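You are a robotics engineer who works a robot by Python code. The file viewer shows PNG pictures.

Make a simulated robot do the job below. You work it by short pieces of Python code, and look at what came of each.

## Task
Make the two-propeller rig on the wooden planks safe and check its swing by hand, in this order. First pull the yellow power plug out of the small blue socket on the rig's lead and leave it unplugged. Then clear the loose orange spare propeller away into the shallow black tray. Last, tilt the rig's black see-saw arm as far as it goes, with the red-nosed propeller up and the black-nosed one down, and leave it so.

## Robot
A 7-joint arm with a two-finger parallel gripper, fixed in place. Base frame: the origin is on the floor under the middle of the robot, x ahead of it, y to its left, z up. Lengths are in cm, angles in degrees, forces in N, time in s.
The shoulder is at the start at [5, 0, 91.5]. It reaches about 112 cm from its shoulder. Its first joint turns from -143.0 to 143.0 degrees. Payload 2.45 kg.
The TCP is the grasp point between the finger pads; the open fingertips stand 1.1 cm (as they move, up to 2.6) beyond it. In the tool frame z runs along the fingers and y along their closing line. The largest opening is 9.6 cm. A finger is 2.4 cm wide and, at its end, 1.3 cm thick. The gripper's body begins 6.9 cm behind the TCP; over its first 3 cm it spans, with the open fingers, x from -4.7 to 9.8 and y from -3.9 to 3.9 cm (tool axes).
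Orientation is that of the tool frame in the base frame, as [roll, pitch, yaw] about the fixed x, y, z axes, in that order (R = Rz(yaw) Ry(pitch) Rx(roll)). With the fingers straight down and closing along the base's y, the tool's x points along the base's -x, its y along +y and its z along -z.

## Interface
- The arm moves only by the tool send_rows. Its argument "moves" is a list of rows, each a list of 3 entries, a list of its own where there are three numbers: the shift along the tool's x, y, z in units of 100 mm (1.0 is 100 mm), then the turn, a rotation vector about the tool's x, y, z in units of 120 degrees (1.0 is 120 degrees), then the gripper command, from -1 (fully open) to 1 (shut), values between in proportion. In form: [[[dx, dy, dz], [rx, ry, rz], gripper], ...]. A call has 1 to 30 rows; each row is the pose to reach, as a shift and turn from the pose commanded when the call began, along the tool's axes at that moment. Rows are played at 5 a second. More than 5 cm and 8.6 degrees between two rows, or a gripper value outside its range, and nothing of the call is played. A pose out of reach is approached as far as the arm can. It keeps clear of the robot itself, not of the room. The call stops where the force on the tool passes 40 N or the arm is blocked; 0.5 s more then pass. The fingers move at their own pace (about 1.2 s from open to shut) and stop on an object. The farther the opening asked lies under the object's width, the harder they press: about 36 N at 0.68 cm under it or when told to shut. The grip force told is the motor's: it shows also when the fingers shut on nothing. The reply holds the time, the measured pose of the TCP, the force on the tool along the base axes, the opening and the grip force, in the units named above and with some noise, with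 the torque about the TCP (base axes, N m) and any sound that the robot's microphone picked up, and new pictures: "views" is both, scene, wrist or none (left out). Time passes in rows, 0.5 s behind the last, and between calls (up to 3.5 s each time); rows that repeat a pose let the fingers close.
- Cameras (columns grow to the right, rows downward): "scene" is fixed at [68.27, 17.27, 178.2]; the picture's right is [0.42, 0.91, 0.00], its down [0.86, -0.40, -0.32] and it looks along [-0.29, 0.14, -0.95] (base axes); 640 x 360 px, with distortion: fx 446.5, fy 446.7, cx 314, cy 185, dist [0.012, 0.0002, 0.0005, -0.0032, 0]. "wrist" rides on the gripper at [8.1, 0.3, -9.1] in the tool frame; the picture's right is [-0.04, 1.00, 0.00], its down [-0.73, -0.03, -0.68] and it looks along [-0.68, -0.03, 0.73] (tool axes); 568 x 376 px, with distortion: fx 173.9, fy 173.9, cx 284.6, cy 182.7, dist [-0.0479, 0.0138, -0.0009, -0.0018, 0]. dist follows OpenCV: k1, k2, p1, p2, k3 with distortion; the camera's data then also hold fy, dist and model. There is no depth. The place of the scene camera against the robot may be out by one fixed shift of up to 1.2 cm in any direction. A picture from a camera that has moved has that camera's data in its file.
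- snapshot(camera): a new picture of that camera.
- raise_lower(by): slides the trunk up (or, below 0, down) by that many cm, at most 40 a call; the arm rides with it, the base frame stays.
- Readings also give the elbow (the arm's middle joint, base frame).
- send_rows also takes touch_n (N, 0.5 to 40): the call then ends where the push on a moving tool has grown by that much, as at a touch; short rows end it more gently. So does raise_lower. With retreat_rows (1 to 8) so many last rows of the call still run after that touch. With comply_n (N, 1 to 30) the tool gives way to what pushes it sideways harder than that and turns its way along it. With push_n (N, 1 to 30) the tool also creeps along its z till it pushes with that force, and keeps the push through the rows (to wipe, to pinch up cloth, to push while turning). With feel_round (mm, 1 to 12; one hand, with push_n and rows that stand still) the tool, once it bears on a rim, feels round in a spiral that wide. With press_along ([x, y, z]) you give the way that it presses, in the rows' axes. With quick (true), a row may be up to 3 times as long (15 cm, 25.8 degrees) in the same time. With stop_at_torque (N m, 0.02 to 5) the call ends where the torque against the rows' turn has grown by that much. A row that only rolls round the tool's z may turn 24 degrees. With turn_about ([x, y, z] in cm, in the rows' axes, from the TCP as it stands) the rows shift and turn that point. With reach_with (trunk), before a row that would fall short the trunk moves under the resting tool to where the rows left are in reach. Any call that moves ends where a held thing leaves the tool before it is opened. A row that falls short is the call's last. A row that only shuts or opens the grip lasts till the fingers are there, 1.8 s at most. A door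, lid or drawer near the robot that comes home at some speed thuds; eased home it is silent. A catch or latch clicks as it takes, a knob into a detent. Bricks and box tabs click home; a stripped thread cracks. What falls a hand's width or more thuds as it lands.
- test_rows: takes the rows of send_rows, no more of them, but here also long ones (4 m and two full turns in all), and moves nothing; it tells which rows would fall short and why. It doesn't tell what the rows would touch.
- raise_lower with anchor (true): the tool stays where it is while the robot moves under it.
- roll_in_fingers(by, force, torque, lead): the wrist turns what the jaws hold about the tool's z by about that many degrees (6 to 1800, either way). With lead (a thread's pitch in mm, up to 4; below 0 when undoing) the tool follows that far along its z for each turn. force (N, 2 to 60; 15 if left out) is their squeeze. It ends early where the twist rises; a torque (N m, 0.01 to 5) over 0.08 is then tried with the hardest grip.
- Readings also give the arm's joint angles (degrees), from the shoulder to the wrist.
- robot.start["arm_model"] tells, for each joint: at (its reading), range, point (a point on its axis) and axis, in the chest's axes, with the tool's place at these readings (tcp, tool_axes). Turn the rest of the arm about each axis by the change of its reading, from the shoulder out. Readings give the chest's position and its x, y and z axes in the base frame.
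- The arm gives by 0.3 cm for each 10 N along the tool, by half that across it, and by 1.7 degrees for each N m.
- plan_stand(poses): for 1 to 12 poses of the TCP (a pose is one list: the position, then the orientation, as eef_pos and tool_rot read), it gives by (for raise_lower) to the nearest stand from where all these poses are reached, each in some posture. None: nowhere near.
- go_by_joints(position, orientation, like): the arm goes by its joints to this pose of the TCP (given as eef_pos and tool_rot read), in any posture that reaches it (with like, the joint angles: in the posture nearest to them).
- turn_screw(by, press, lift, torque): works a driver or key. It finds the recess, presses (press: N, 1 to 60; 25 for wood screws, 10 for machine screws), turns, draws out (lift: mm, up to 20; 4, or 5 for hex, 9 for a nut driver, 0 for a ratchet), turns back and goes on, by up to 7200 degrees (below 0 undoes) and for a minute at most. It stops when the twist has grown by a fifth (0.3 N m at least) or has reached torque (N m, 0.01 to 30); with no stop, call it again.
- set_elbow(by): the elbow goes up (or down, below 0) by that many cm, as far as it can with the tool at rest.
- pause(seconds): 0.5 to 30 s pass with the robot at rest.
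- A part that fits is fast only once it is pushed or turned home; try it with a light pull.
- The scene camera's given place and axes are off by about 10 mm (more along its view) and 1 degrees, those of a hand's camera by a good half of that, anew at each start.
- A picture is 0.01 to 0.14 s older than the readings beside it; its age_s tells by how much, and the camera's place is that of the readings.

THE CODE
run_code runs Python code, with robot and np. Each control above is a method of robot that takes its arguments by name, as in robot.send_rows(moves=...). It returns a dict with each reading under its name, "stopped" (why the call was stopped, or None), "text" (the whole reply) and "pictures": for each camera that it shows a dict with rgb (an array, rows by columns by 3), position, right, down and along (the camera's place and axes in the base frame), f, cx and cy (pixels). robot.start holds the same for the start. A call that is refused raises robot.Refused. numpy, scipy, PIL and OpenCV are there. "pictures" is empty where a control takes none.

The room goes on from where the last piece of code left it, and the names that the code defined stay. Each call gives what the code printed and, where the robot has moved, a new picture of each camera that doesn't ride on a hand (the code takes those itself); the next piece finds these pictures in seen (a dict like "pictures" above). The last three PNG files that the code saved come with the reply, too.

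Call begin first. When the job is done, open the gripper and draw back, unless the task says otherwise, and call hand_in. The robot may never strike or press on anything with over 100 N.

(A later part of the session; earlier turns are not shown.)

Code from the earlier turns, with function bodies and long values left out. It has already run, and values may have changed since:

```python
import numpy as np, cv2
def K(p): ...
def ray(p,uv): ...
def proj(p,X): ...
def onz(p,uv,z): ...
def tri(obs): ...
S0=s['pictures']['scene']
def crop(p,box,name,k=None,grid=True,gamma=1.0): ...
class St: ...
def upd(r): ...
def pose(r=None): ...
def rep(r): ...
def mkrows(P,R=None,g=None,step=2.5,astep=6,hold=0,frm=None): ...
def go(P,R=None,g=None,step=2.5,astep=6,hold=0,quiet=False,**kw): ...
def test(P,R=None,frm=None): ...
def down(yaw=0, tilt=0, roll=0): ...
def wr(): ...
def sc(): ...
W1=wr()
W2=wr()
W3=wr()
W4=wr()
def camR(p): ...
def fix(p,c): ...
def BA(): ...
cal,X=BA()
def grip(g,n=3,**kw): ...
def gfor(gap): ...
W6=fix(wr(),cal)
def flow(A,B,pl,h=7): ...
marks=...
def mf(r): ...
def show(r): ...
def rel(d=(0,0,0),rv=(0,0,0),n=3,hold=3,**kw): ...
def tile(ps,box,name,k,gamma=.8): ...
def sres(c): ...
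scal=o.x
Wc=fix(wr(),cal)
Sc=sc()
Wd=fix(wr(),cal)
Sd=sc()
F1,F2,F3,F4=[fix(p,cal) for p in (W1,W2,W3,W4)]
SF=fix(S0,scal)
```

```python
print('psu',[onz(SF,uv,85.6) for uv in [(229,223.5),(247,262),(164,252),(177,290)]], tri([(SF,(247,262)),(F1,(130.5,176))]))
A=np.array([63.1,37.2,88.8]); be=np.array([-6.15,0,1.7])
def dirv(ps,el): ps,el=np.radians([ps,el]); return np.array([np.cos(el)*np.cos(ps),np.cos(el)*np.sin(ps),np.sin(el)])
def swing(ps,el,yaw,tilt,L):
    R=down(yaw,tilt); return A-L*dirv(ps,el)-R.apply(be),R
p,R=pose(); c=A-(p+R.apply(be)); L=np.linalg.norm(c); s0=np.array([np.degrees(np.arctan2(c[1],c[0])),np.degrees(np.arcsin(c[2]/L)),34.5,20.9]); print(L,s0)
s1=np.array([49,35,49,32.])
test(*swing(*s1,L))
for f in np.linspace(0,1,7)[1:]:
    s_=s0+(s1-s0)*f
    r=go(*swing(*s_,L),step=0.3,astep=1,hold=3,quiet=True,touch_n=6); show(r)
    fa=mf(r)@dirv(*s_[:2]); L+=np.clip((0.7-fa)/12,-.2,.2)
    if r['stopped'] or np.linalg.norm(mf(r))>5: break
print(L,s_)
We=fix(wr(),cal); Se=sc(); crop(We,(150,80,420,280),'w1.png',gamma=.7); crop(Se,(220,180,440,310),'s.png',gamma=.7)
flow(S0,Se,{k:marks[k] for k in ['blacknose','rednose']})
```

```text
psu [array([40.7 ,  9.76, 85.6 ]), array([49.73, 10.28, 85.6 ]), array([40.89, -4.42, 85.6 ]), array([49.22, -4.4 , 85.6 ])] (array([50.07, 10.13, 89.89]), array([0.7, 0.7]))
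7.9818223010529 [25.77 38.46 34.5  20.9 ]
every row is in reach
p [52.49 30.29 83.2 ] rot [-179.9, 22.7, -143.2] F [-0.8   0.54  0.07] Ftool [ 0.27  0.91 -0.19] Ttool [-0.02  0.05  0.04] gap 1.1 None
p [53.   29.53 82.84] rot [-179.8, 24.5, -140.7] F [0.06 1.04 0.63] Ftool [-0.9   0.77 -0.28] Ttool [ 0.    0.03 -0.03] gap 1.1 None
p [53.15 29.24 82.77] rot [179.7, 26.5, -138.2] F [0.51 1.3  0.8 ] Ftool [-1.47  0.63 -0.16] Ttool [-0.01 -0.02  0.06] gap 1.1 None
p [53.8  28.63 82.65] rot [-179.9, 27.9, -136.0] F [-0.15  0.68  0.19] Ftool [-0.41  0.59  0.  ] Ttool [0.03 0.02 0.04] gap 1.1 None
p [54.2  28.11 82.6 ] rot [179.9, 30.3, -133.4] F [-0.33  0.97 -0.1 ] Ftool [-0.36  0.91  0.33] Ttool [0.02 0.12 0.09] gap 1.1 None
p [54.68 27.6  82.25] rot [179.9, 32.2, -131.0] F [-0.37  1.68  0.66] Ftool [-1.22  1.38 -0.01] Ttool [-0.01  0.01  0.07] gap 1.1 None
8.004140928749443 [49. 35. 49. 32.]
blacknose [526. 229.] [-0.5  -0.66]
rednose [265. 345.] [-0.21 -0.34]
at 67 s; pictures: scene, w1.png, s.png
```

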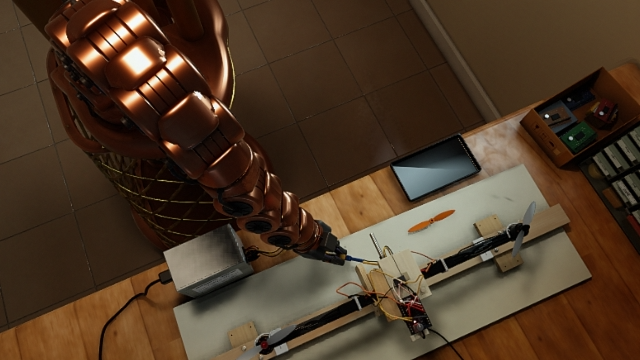

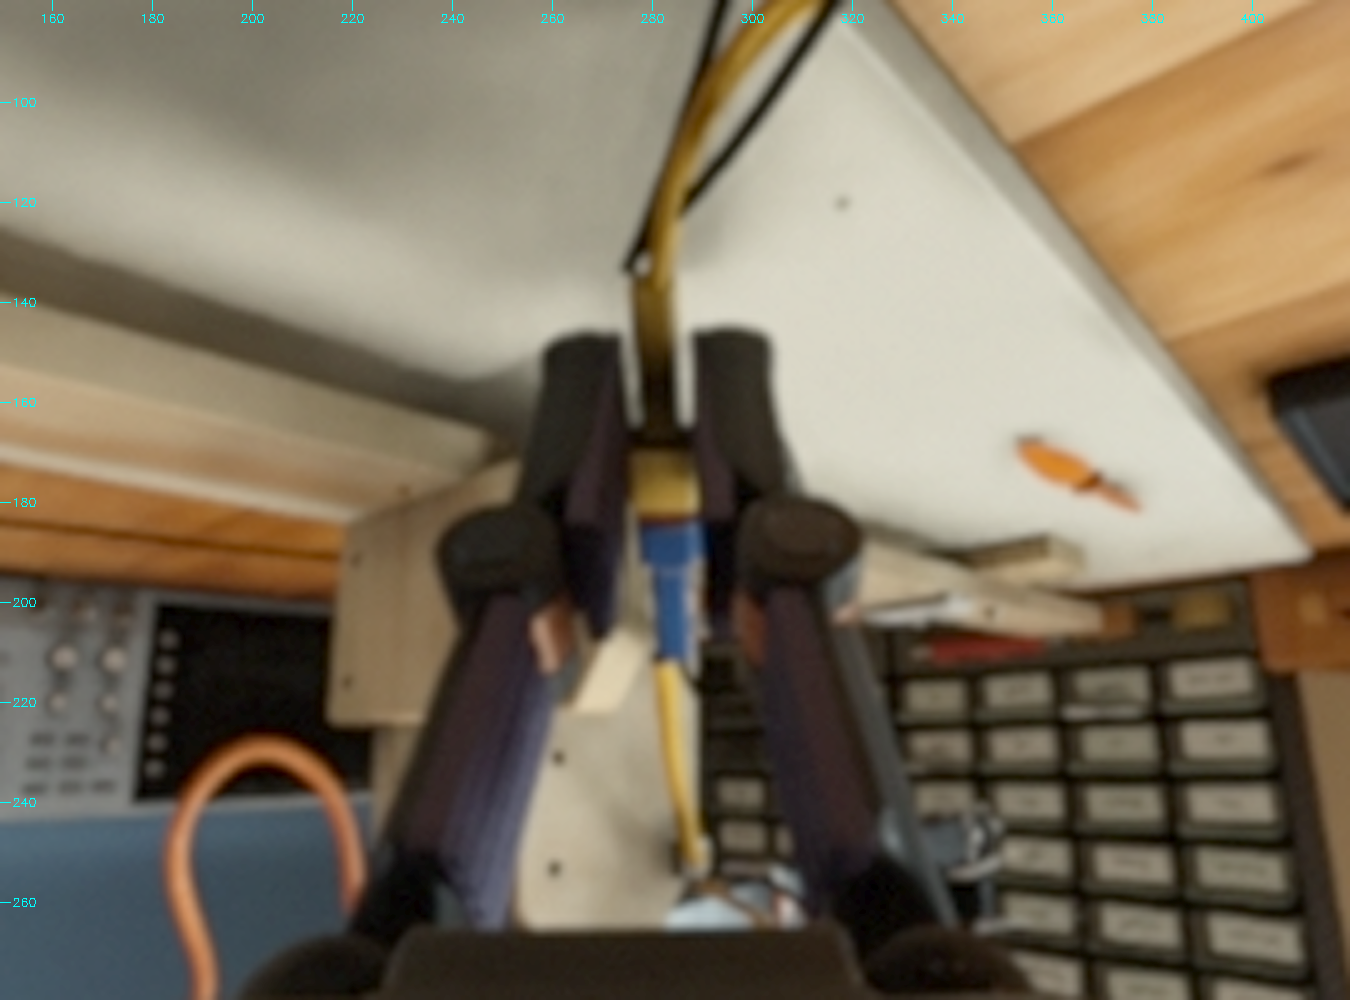

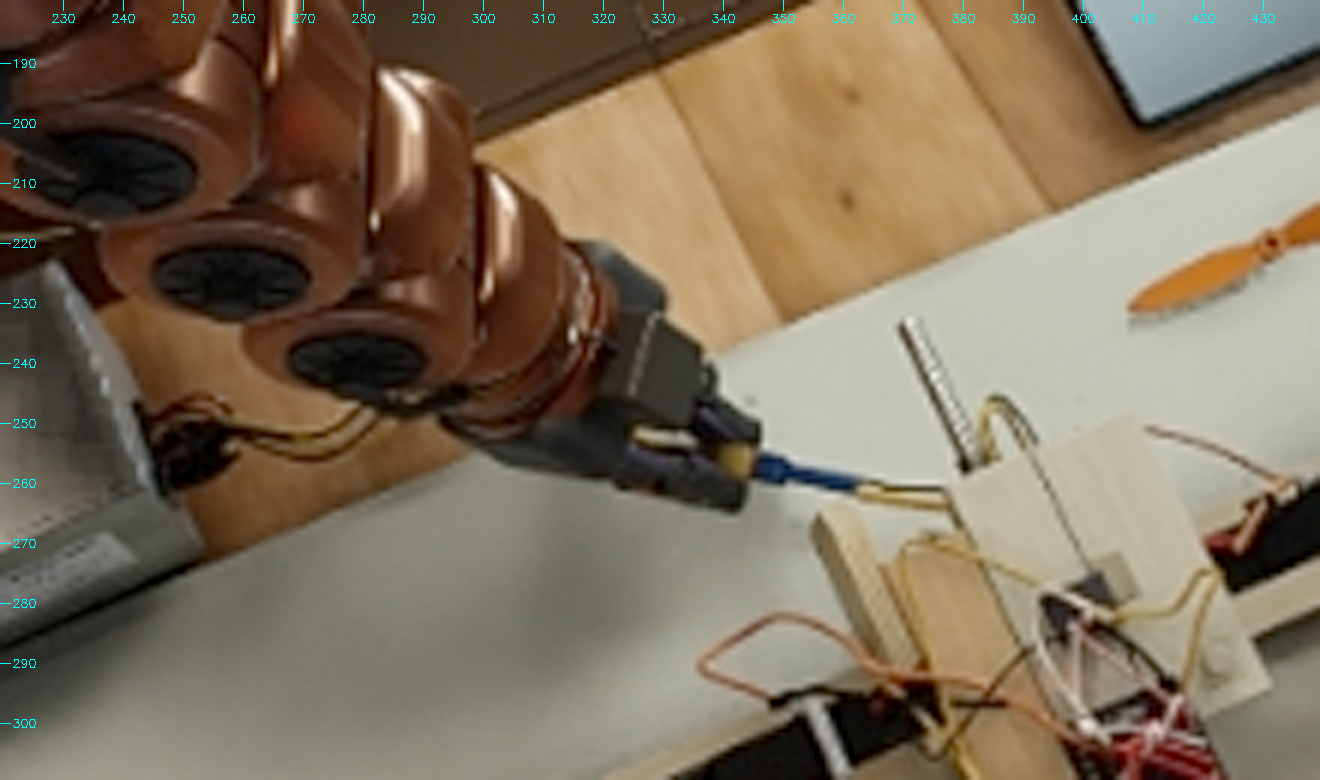

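```python
def rigshift(S):
    a=cv2.cvtColor(S0['rgb'],cv2.COLOR_RGB2GRAY); b=cv2.cvtColor(S['rgb'],cv2.COLOR_RGB2GRAY)
    b=np.clip(b*(a[250:,200:].mean()/b[250:,200:].mean()),0,255).astype(np.uint8)
    P=np.array([(526,229),(265,345)],np.float32).reshape(-1,1,2)
    Q,s_,e=cv2.calcOpticalFlowPyrLK(a,b,P,None,winSize=(15,15),maxLevel=2)
    return (Q-P).reshape(2,2)
base=rigshift(Se); Fm=0
for i in range(8):
    r=rel((0.25,0,0.01),n=2,views='both')
    sh=rigshift(r['pictures']['scene'])-base; F=np.linalg.norm(mf(r)); print('   |F|',round(F,1),'shift',sh.ravel())
    if np.abs(sh).max()>1.0 or F<Fm-2 or r['stopped']: break
    Fm=max(F,Fm)
Wf=fix(r['pictures']['wrist'],cal); Sf=r['pictures']['scene']
tile([We,Wf],(245,110,325,270),'w1.png',6); crop(Sf,(220,180,440,310),'s.png',gamma=.7)
```

```text
p [54.84 27.45 82.2 ] rot [179.8, 32.4, -131.0] F [1.09 2.51 1.81] Ftool [-3.17  0.82 -0.13] Ttool [-0.03 -0.01  0.07] gap 1.1 None
   |F| 3.3 shift [ 0.01 -0.    0.01  0.  ]
p [54.76 27.46 82.12] rot [180.0, 32.8, -131.0] F [3.06 5.21 4.38] Ftool [-7.37  1.11 -0.46] Ttool [-0.   -0.09  0.06] gap 1.1 None
   |F| 7.5 shift [ 0.   -0.01 -0.    0.01]
p [54.41 27.09 81.9 ] rot [179.9, 32.2, -131.1] F [1.23 2.39 2.75] Ftool [-3.67  0.65 -0.94] Ttool [-0.01  0.02  0.1 ] gap 1.1 None
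   |F| 3.8 shift [ 0.01 -0.   -0.    0.  ]
at 71 s; pictures: scene, w1.png, s.png
```

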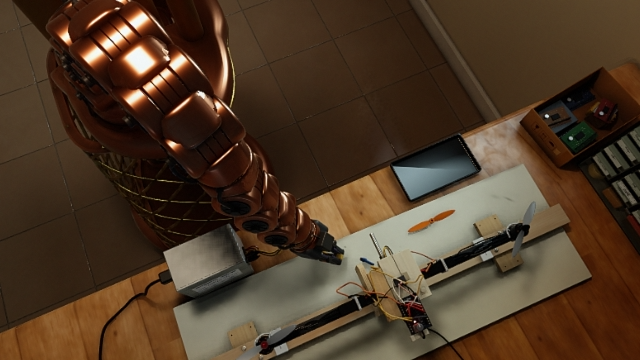

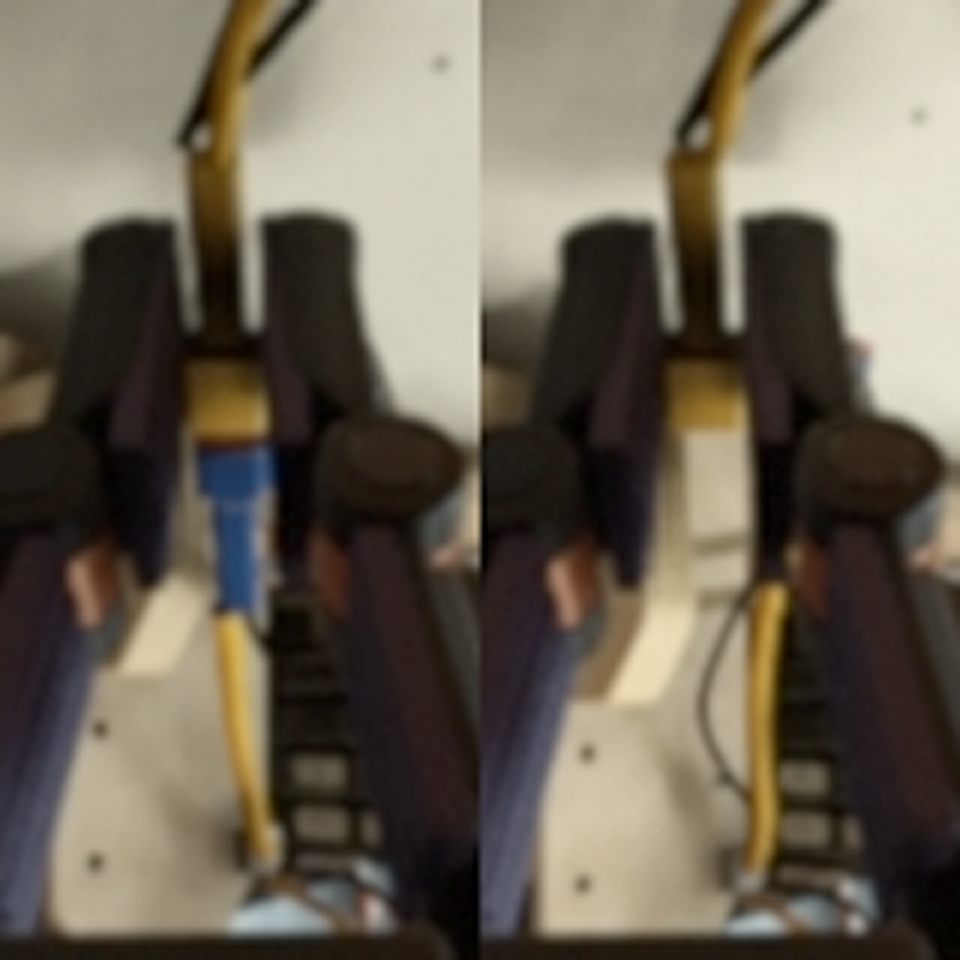

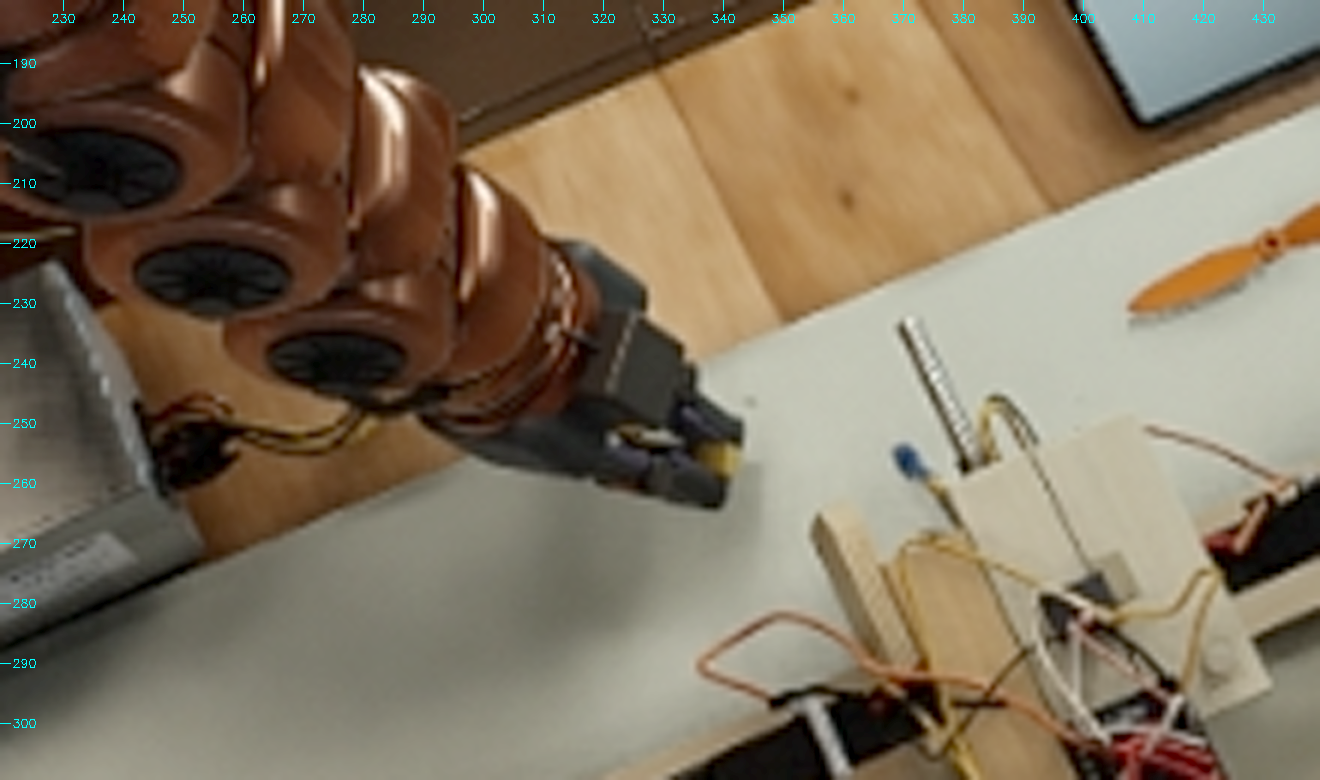

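```python
print(onz(F1,(280,134),76.4),onz(F1,(280,132),75))
Rp=down(52,8)
r=go([53.8,24.6,81.5],Rp,step=0.6,astep=2.5,hold=2,touch_n=5)
r=go([53.8,24.6,78.6],Rp,step=0.2,hold=2,touch_n=2.5)
Wg=fix(wr(),cal); crop(Wg,(130,0,440,280),'w1.png',gamma=.7)
```

```text
[50.93 31.7  76.4 ] [51.2  31.64 75.  ]
t 73.7 pos [54.77, 25.76, 81.78] rot [179.5, 21.7, -130.0] F [0.2, -0.6, -0.5] T [-0.01, 0.0, -0.01] gap 1.1 gf 36.3 stop stopped in row 6: the force on the tool changed by as much as was asked; the commanded pose now lies on the row's line, as far along as the tool got
   J [-34.6, 13.1, 21.1, 27.3, -62.2, 5.5, 9.8] elbow [41.55, 7.31, 124.1] trunk [-57.5, 6.5]
    joints allow a turn about the tool's z of: [260.0, -180.0] | stopped in row 6: the force on the tool changed by as much as was asked; the commanded pose now lies on the row's line, as far along as the tool got
t 74.6 pos [54.83, 24.79, 81.6] rot [179.0, 20.0, -131.0] F [0.8, 0.1, 0.6] T [-0.02, 0.1, -0.02] gap 1.1 gf 35.4 stop stopped in row 2: the force on the tool changed by as much as was asked; the commanded pose now lies on the row's line, as far along as the tool got
   J [-35.7, 13.0, 23.0, 26.8, -61.9, 6.8, 7.8] elbow [41.24, 6.49, 123.56] trunk [-57.4, 6.6]
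    joints allow a turn about the tool's z of: [260.0, -180.0] | stopped in row 2: the force on the tool changed by as much as was asked; the commanded pose now lies on the row's line, as far along as the tool got
at 75 s; pictures: scene, w1.png
```

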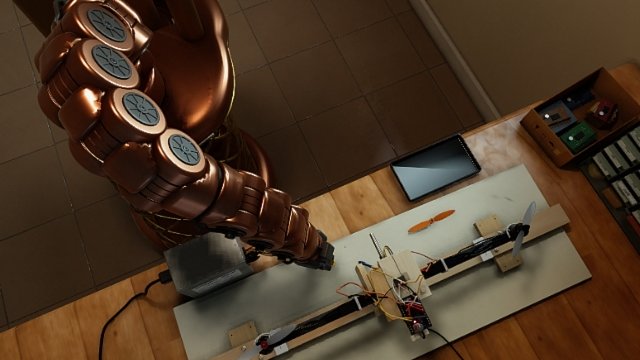

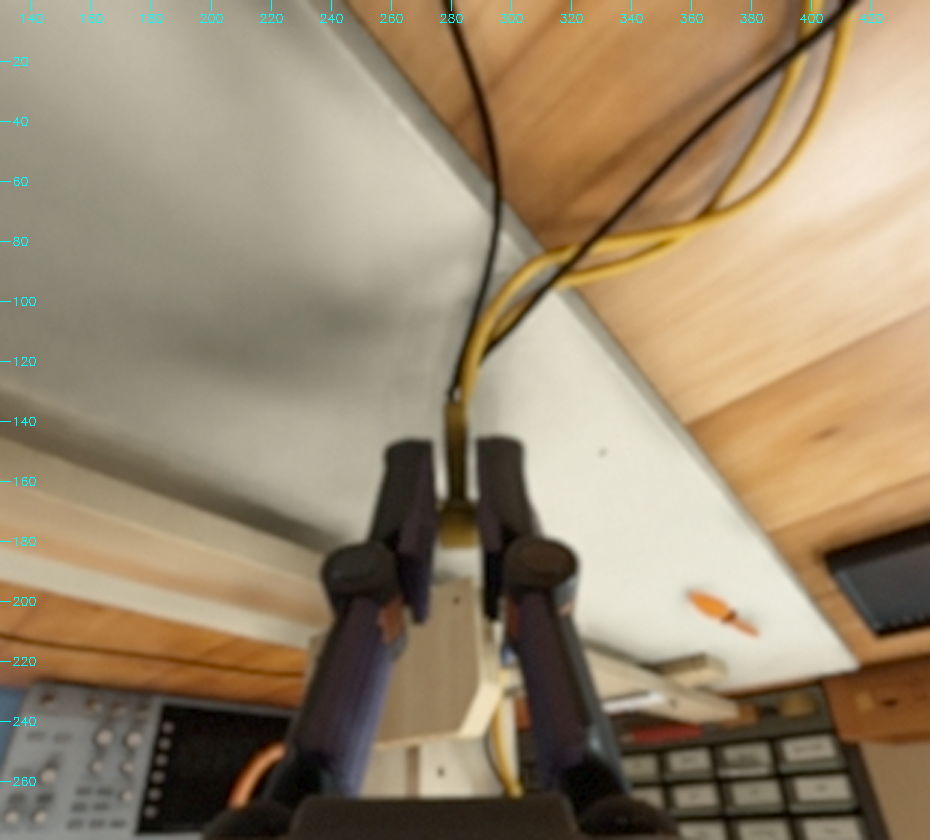

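```python
S=seen['scene']; flow(S0,S,{'psu_c':(177,290),'psu_c2':(164,252),'psu3':(252,273),'blacknose':(526,229),'rednose':(265,345)},h=5)
crop(S,(140,180,440,330),'s.png',gamma=.7)
r=upd(robot.pause(seconds=0.5)); rep(r)
```

```text
psu_c [177. 290.] [ 59.73 -33.59]
psu_c2 [164. 252.] [94.41  3.42]
psu3 [252. 273.] [-0.69  0.27]
blacknose [526. 229.] [-0.55 -0.54]
rednose [265. 345.] [-0.35 -0.35]
t 78.8 pos [54.79, 24.81, 81.57] rot [179.0, 19.9, -130.6] F [-0.4, 0.3, 0.7] T [-0.02, 0.09, -0.03] gap 1.1 gf 36.1 stop None
   J [-35.5, 13.0, 22.7, 26.9, -61.9, 6.7, 8.0] elbow [41.3, 6.62, 123.64] trunk [-57.4, 6.6]
    mean force: [-0.45, 0.63, 0.31]
at 79 s; pictures: scene, s.png
```

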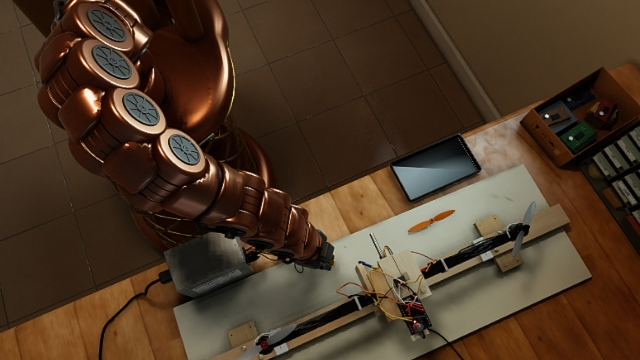

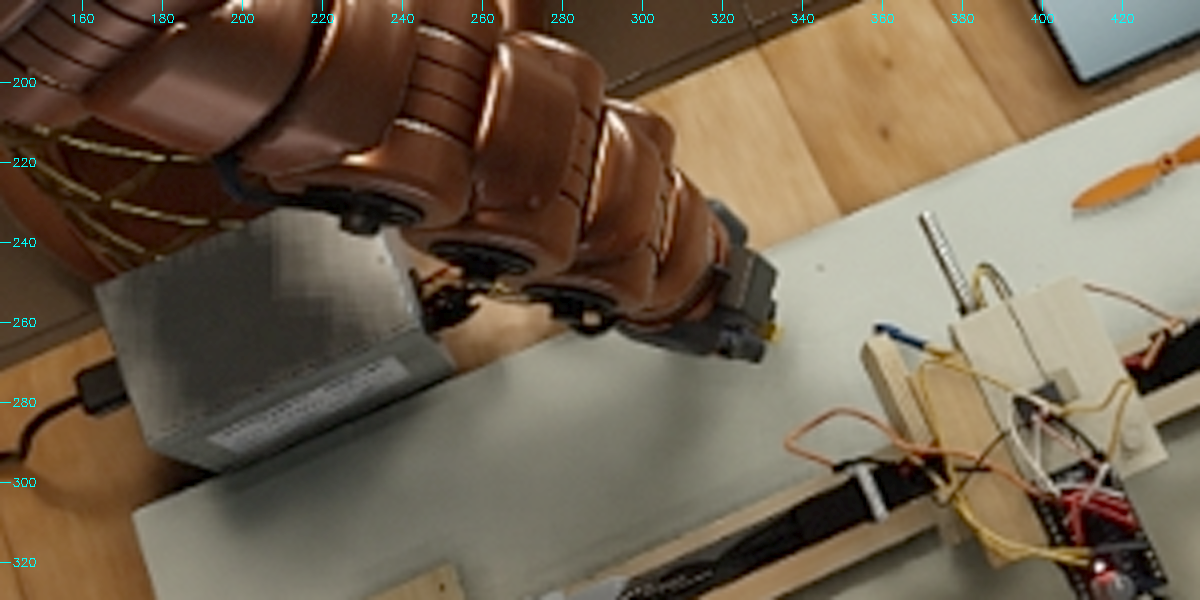

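```python
Rp=down(42,10)
r=go([54.0,25.0,81.0],Rp,step=0.15,astep=0.6,hold=3,touch_n=8)
if not r['stopped']:
    r=go([54.0,25.0,78.6],Rp,step=0.12,hold=2,touch_n=3)
Wg=fix(wr(),cal); crop(Wg,(130,0,440,280),'w1.png',gamma=.7)
```

```text
t 87.4 pos [53.89, 25.09, 80.93] rot [-179.9, 10.1, -137.9] F [-0.4, 0.3, 0.7] T [0.0, 0.02, -0.02] gap 1.1 gf 35.3 stop None
   J [-43.4, 13.6, 23.4, 24.5, -55.5, 11.3, 11.8] elbow [41.43, 10.7, 123.53] trunk [-57.4, 6.6]
    mean force: [0.19, 0.33, 0.35] | joints allow a turn about the tool's z of: [220.0, -180.0]
t 91.4 pos [54.03, 25.11, 79.38] rot [-180.0, 10.0, -137.9] F [-0.1, -0.6, 1.0] T [-0.06, 0.12, 0.0] gap 1.1 gf 35.7 stop stopped in row 17: the force on the tool changed by as much as was asked; the commanded pose now lies on the row's line, as far along as the tool got
   J [-43.2, 14.4, 23.2, 24.4, -55.3, 10.7, 11.7] elbow [41.91, 10.87, 122.38] trunk [-57.5, 6.5]
    joints allow a turn about the tool's z of: [220.0, -180.0] | stopped in row 17: the force on the tool changed by as much as was asked; the commanded pose now lies on the row's line, as far along as the tool got
at 92 s; pictures: scene, w1.png
```

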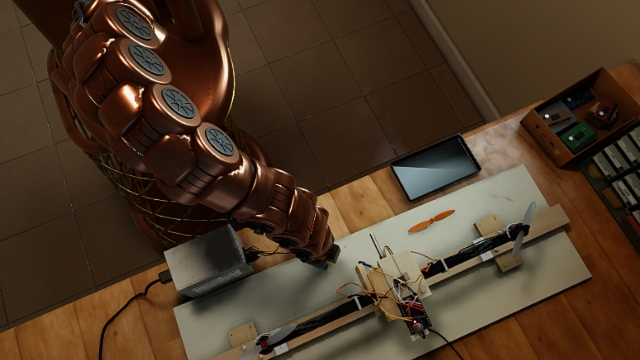

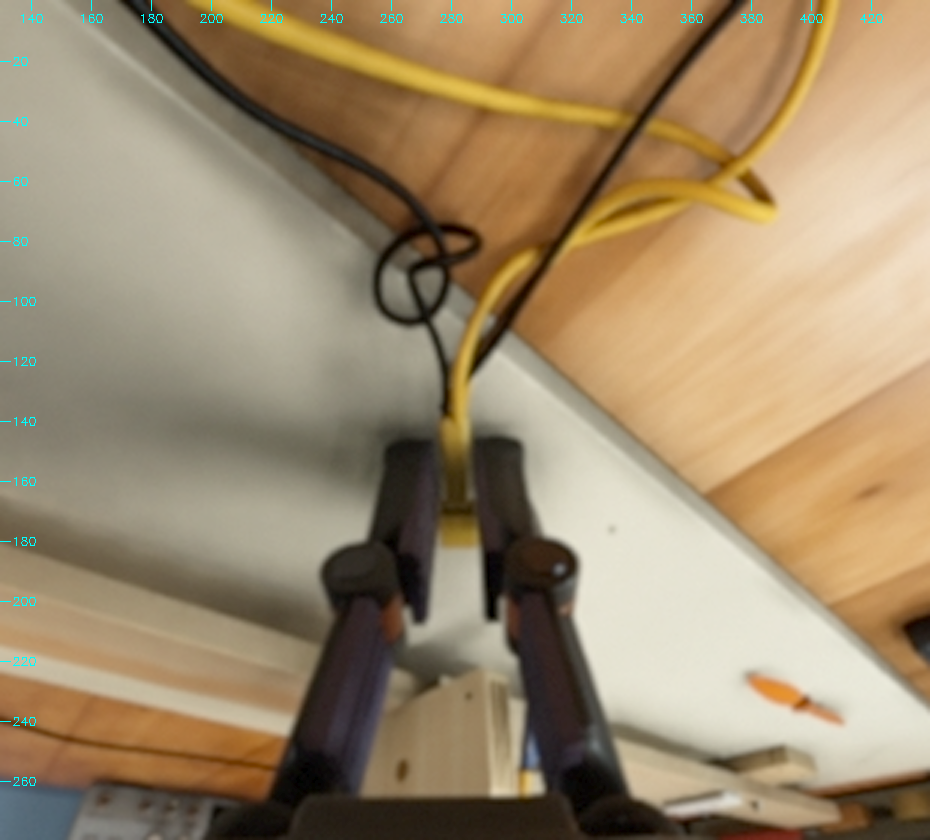

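```python
r=rel((0,0,-0.1),n=1,hold=1)
r=grip(gfor(1.6),3); r=grip(gfor(3.5),3)
Wh=fix(wr(),cal)
p,R=pose()
r=go(p+[-1.5,-0.5,7],R,step=0.5,hold=2)
r=go([48,27,96],down(20,5),step=0.8,astep=2,hold=2)
Wi=fix(wr(),cal); crop(Wh,(130,0,440,280),'w1.png',gamma=.7); crop(Wi,(130,40,440,280),'w2.png',gamma=.8)
crop(sc(),(220,180,440,310),'s.png',gamma=.7)
```

```text
p [54.01 24.93 79.51] rot [-179.9, 10.1, -137.9] F [ 0.4 -0.1  0.3] Ftool [-0.28 -0.34 -0.25] Ttool [0.03 0.05 0.01] gap 1.1 None
t 97.0 pos [54.01, 24.94, 79.48] rot [-179.9, 10.1, -137.9] F [-0.2, 0.8, -0.6] T [-0.02, 0.0, 0.0] gap 1.63 gf 0.0 stop None
   J [-43.1, 14.3, 23.2, 24.4, -55.4, 10.7, 11.8] elbow [41.8, 10.94, 122.8] trunk [-57.5, 6.5]
    mean force: [-0.15, 0.01, 0.18] | joints allow a turn about the tool's z of: [220.0, -180.0]
t 98.2 pos [54.02, 24.96, 79.47] rot [-179.9, 10.1, -137.9] F [0.3, 0.3, 0.0] T [-0.02, -0.04, 0.01] gap 3.51 gf 0.0 stop None
   J [-43.1, 14.3, 23.2, 24.4, -55.3, 10.7, 11.8] elbow [41.8, 10.94, 122.8] trunk [-57.5, 6.5]
    mean force: [0.26, 0.02, -0.01] | joints allow a turn about the tool's z of: [220.0, -180.0]
t 101.9 pos [52.49, 24.45, 86.4] rot [-179.9, 10.0, -137.9] F [0.4, -0.9, 1.1] T [-0.01, 0.0, 0.0] gap 3.51 gf 0.1 stop None
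   J [-41.7, 10.9, 22.3, 25.4, -53.9, 13.1, 12.3] elbow [39.24, 8.66, 127.81] trunk [-57.5, 6.5]
    mean force: [-0.31, -0.38, 0.54] | joints allow a turn about the tool's z of: [220.0, -190.0]
t 105.2 pos [47.99, 26.98, 96.03] rot [179.6, 5.1, -160.1] F [0.4, -0.3, -0.6] T [-0.01, 0.0, -0.03] gap 3.51 gf 0.1 stop None
   J [-48.8, 7.7, 19.3, 24.0, -43.3, 19.3, 34.3] elbow [34.3, 11.22, 134.93] trunk [-57.5, 6.5]
    mean force: [0.53, -0.1, 0.43] | joints allow a turn about the tool's z of: [180.0, -210.0]
at 105 s; pictures: scene, w1.png, w2.png, s.png
```

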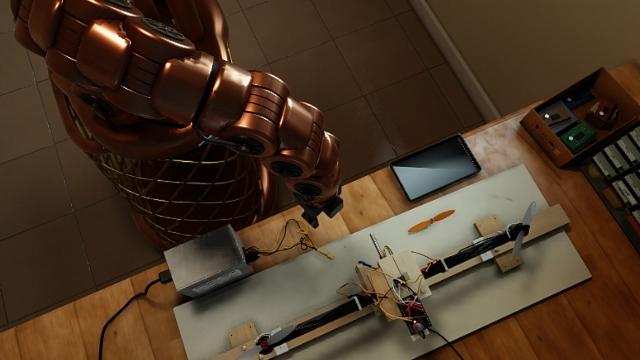

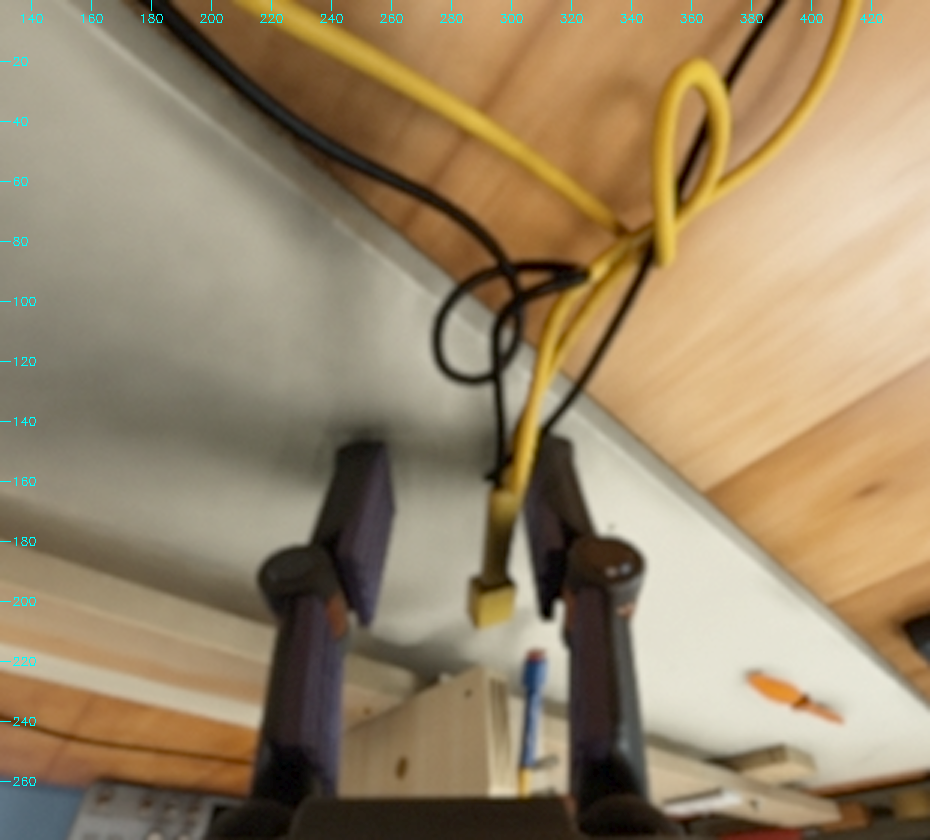

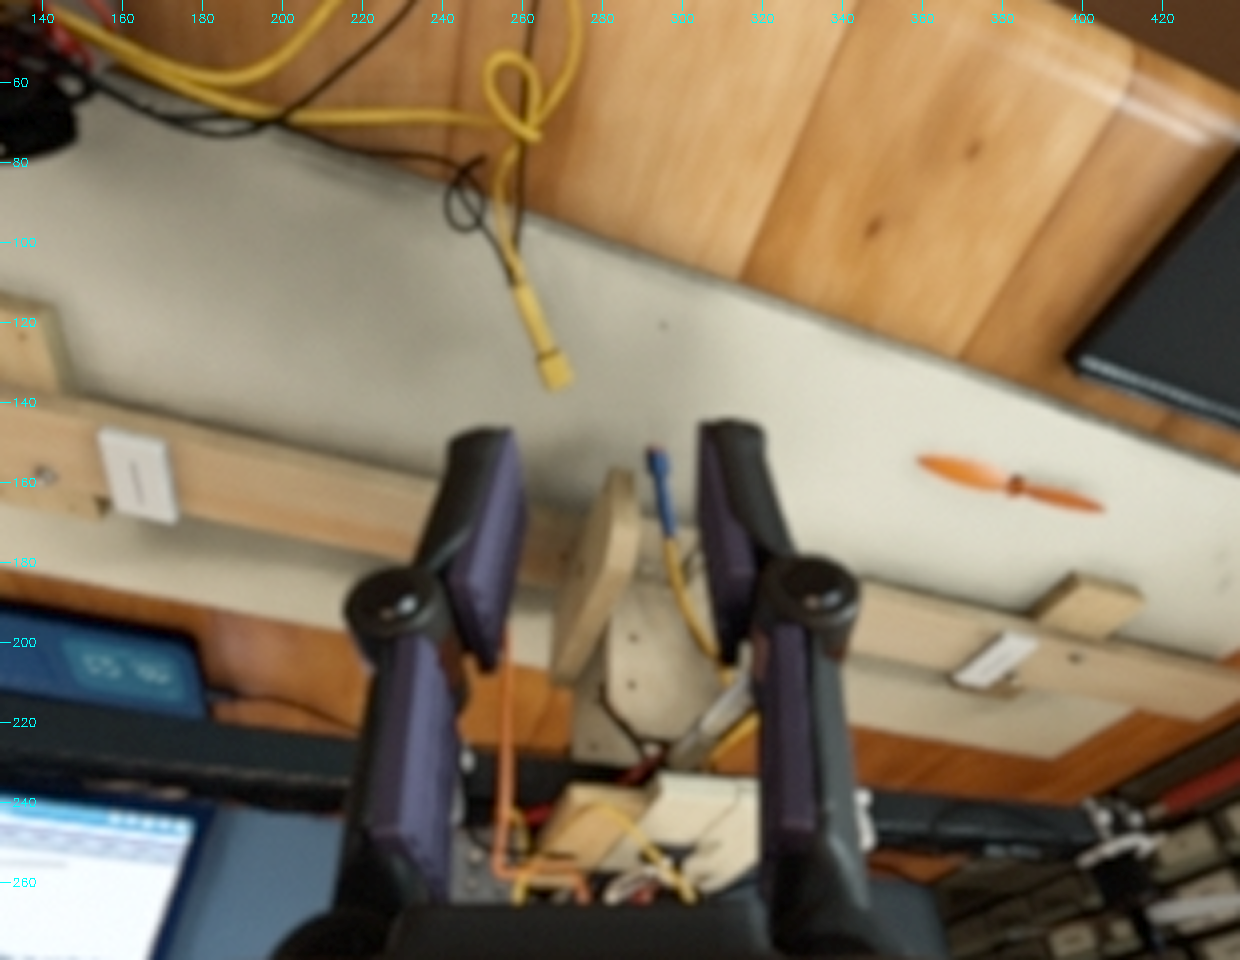

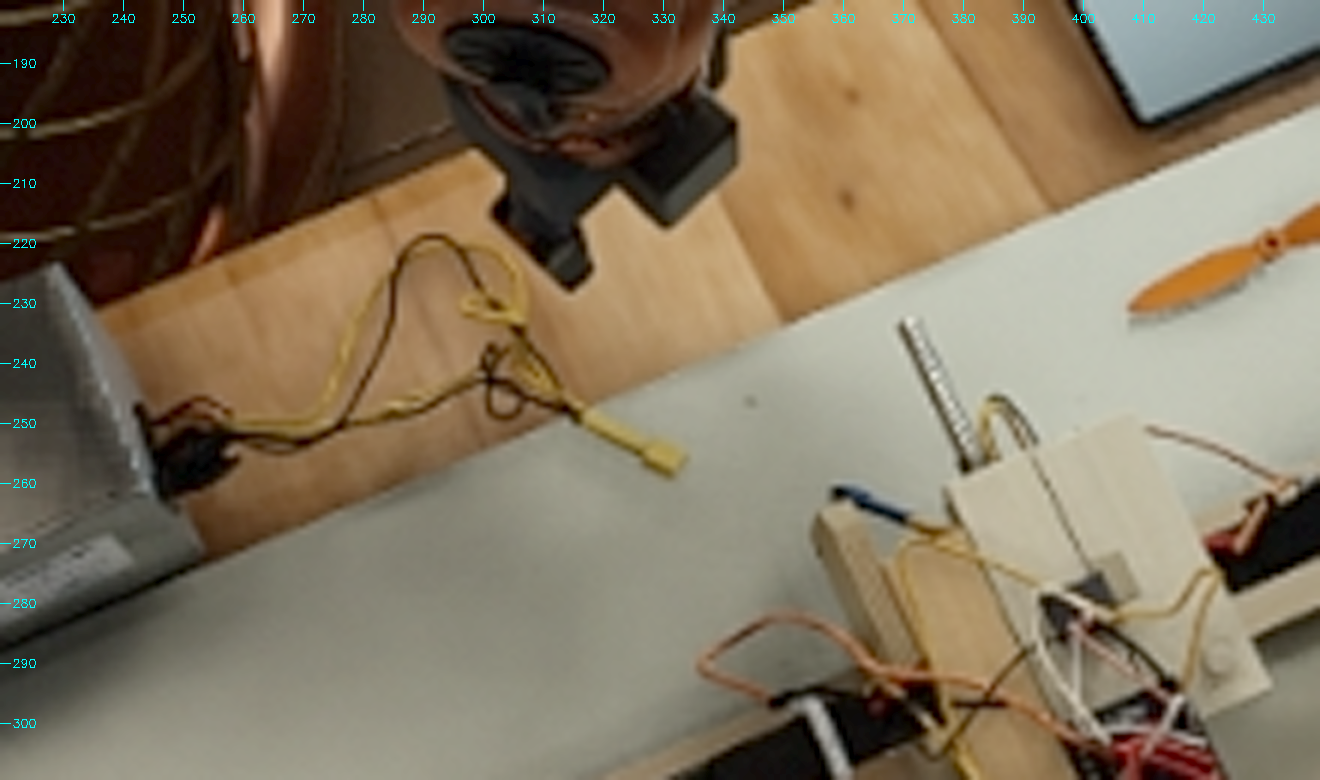

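```python
Si=fix(seen['scene'],scal)
print('plug',tri([(Si,(332.8,256.5)),(Wi,(269,135.5))]),'sock',tri([(Si,(359,261)),(Wi,(293,151.5))]))
test([47,50,97],down(45))
r=go([47,50,97],down(45),step=1.5,astep=3,hold=2)
Wj=fix(wr(),cal)
test([54,52,90],down(90))
r=go([54,52,90],down(90),step=1.0,astep=4,hold=3,touch_n=12)
Wk=fix(wr(),cal); crop(Wj,(0,0,568,290),'w1.png',gamma=.8); crop(Wk,(0,0,568,290),'w2.png',gamma=.8)
print([proj(Wk,X[n]) for n in ('hub','tipL','tipR')])
```

```text
plug (array([55.17, 27.03, 80.6 ]), array([0.18, 0.18])) sock (array([58.21, 32.11, 79.03]), array([0.08, 0.08]))
every row is in reach
t 109.1 pos [46.87, 49.95, 97.0] rot [180.0, -0.1, -134.8] F [0.4, 0.4, 0.1] T [-0.02, -0.02, 0.0] gap 3.51 gf 0.1 stop None
   J [-77.0, 18.5, 17.9, 7.4, -19.4, 29.9, 1.1] elbow [31.02, 33.63, 127.58] trunk [-57.5, 6.5]
    mean force: [0.02, 0.13, -0.43] | joints allow a turn about the tool's z of: [110.0, -170.0]
every row is in reach
t 113.9 pos [54.06, 52.03, 90.03] rot [-179.9, -0.2, -90.0] F [0.0, 0.9, 0.4] T [0.02, 0.01, 0.0] gap 3.51 gf 0.0 stop None
   J [-64.0, 25.7, 11.5, 1.2, -5.2, 32.3, -49.0] elbow [36.9, 36.95, 118.54] trunk [-57.5, 6.5]
    mean force: [0.18, 0.11, -0.41] | joints allow a turn about the tool's z of: [220.0, -130.0]
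[array([[266.18, 109.24]]), array([[259.47,  49.02]]), array([[272.55, 150.19]])]
at 114 s; pictures: scene, w1.png, w2.png
```

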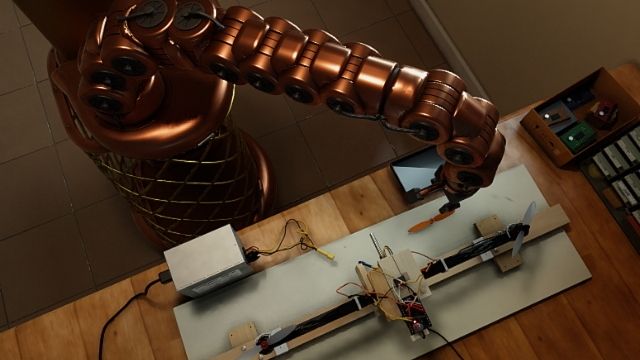

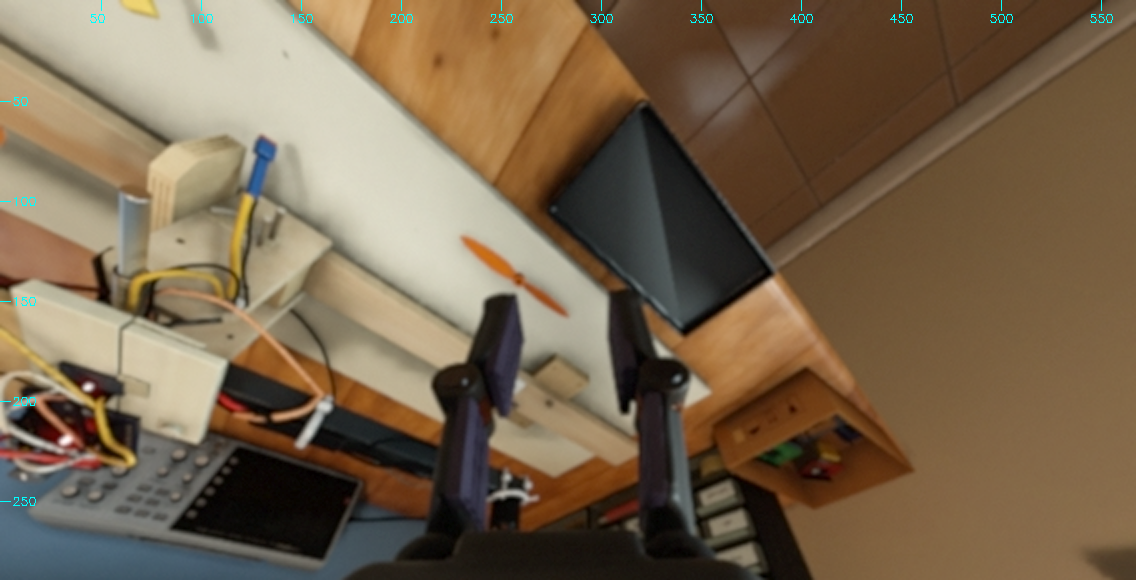

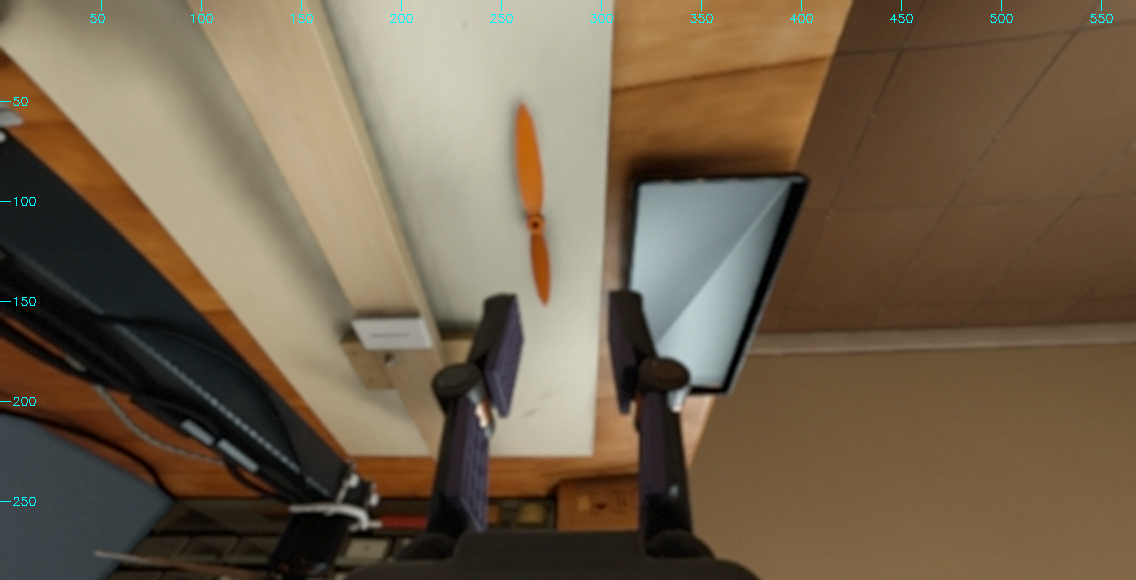

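```python
crop(Wj,(220,40,400,180),'w1.png',gamma=.8); crop(Wk,(240,40,420,205),'w2.png',gamma=.8)
r=go([56.3,52.0,84],down(91),step=0.7,hold=3,touch_n=10)
Wl=fix(wr(),cal); crop(Wl,(230,50,340,200),'w3.png',gamma=.8)
```

```text
t 117.3 pos [56.31, 52.11, 83.97] rot [-179.7, 0.1, -89.1] F [0.2, 0.0, 0.6] T [-0.03, -0.02, -0.01] gap 3.51 gf 0.1 stop None
   J [-61.8, 28.6, 11.1, -0.6, -1.6, 31.9, -51.5] elbow [38.47, 37.5, 112.73] trunk [-57.5, 6.5]
    mean force: [0.01, -0.1, -0.16] | joints allow a turn about the tool's z of: [220.0, -130.0]
at 117 s; pictures: scene, w1.png, w2.png, w3.png
```

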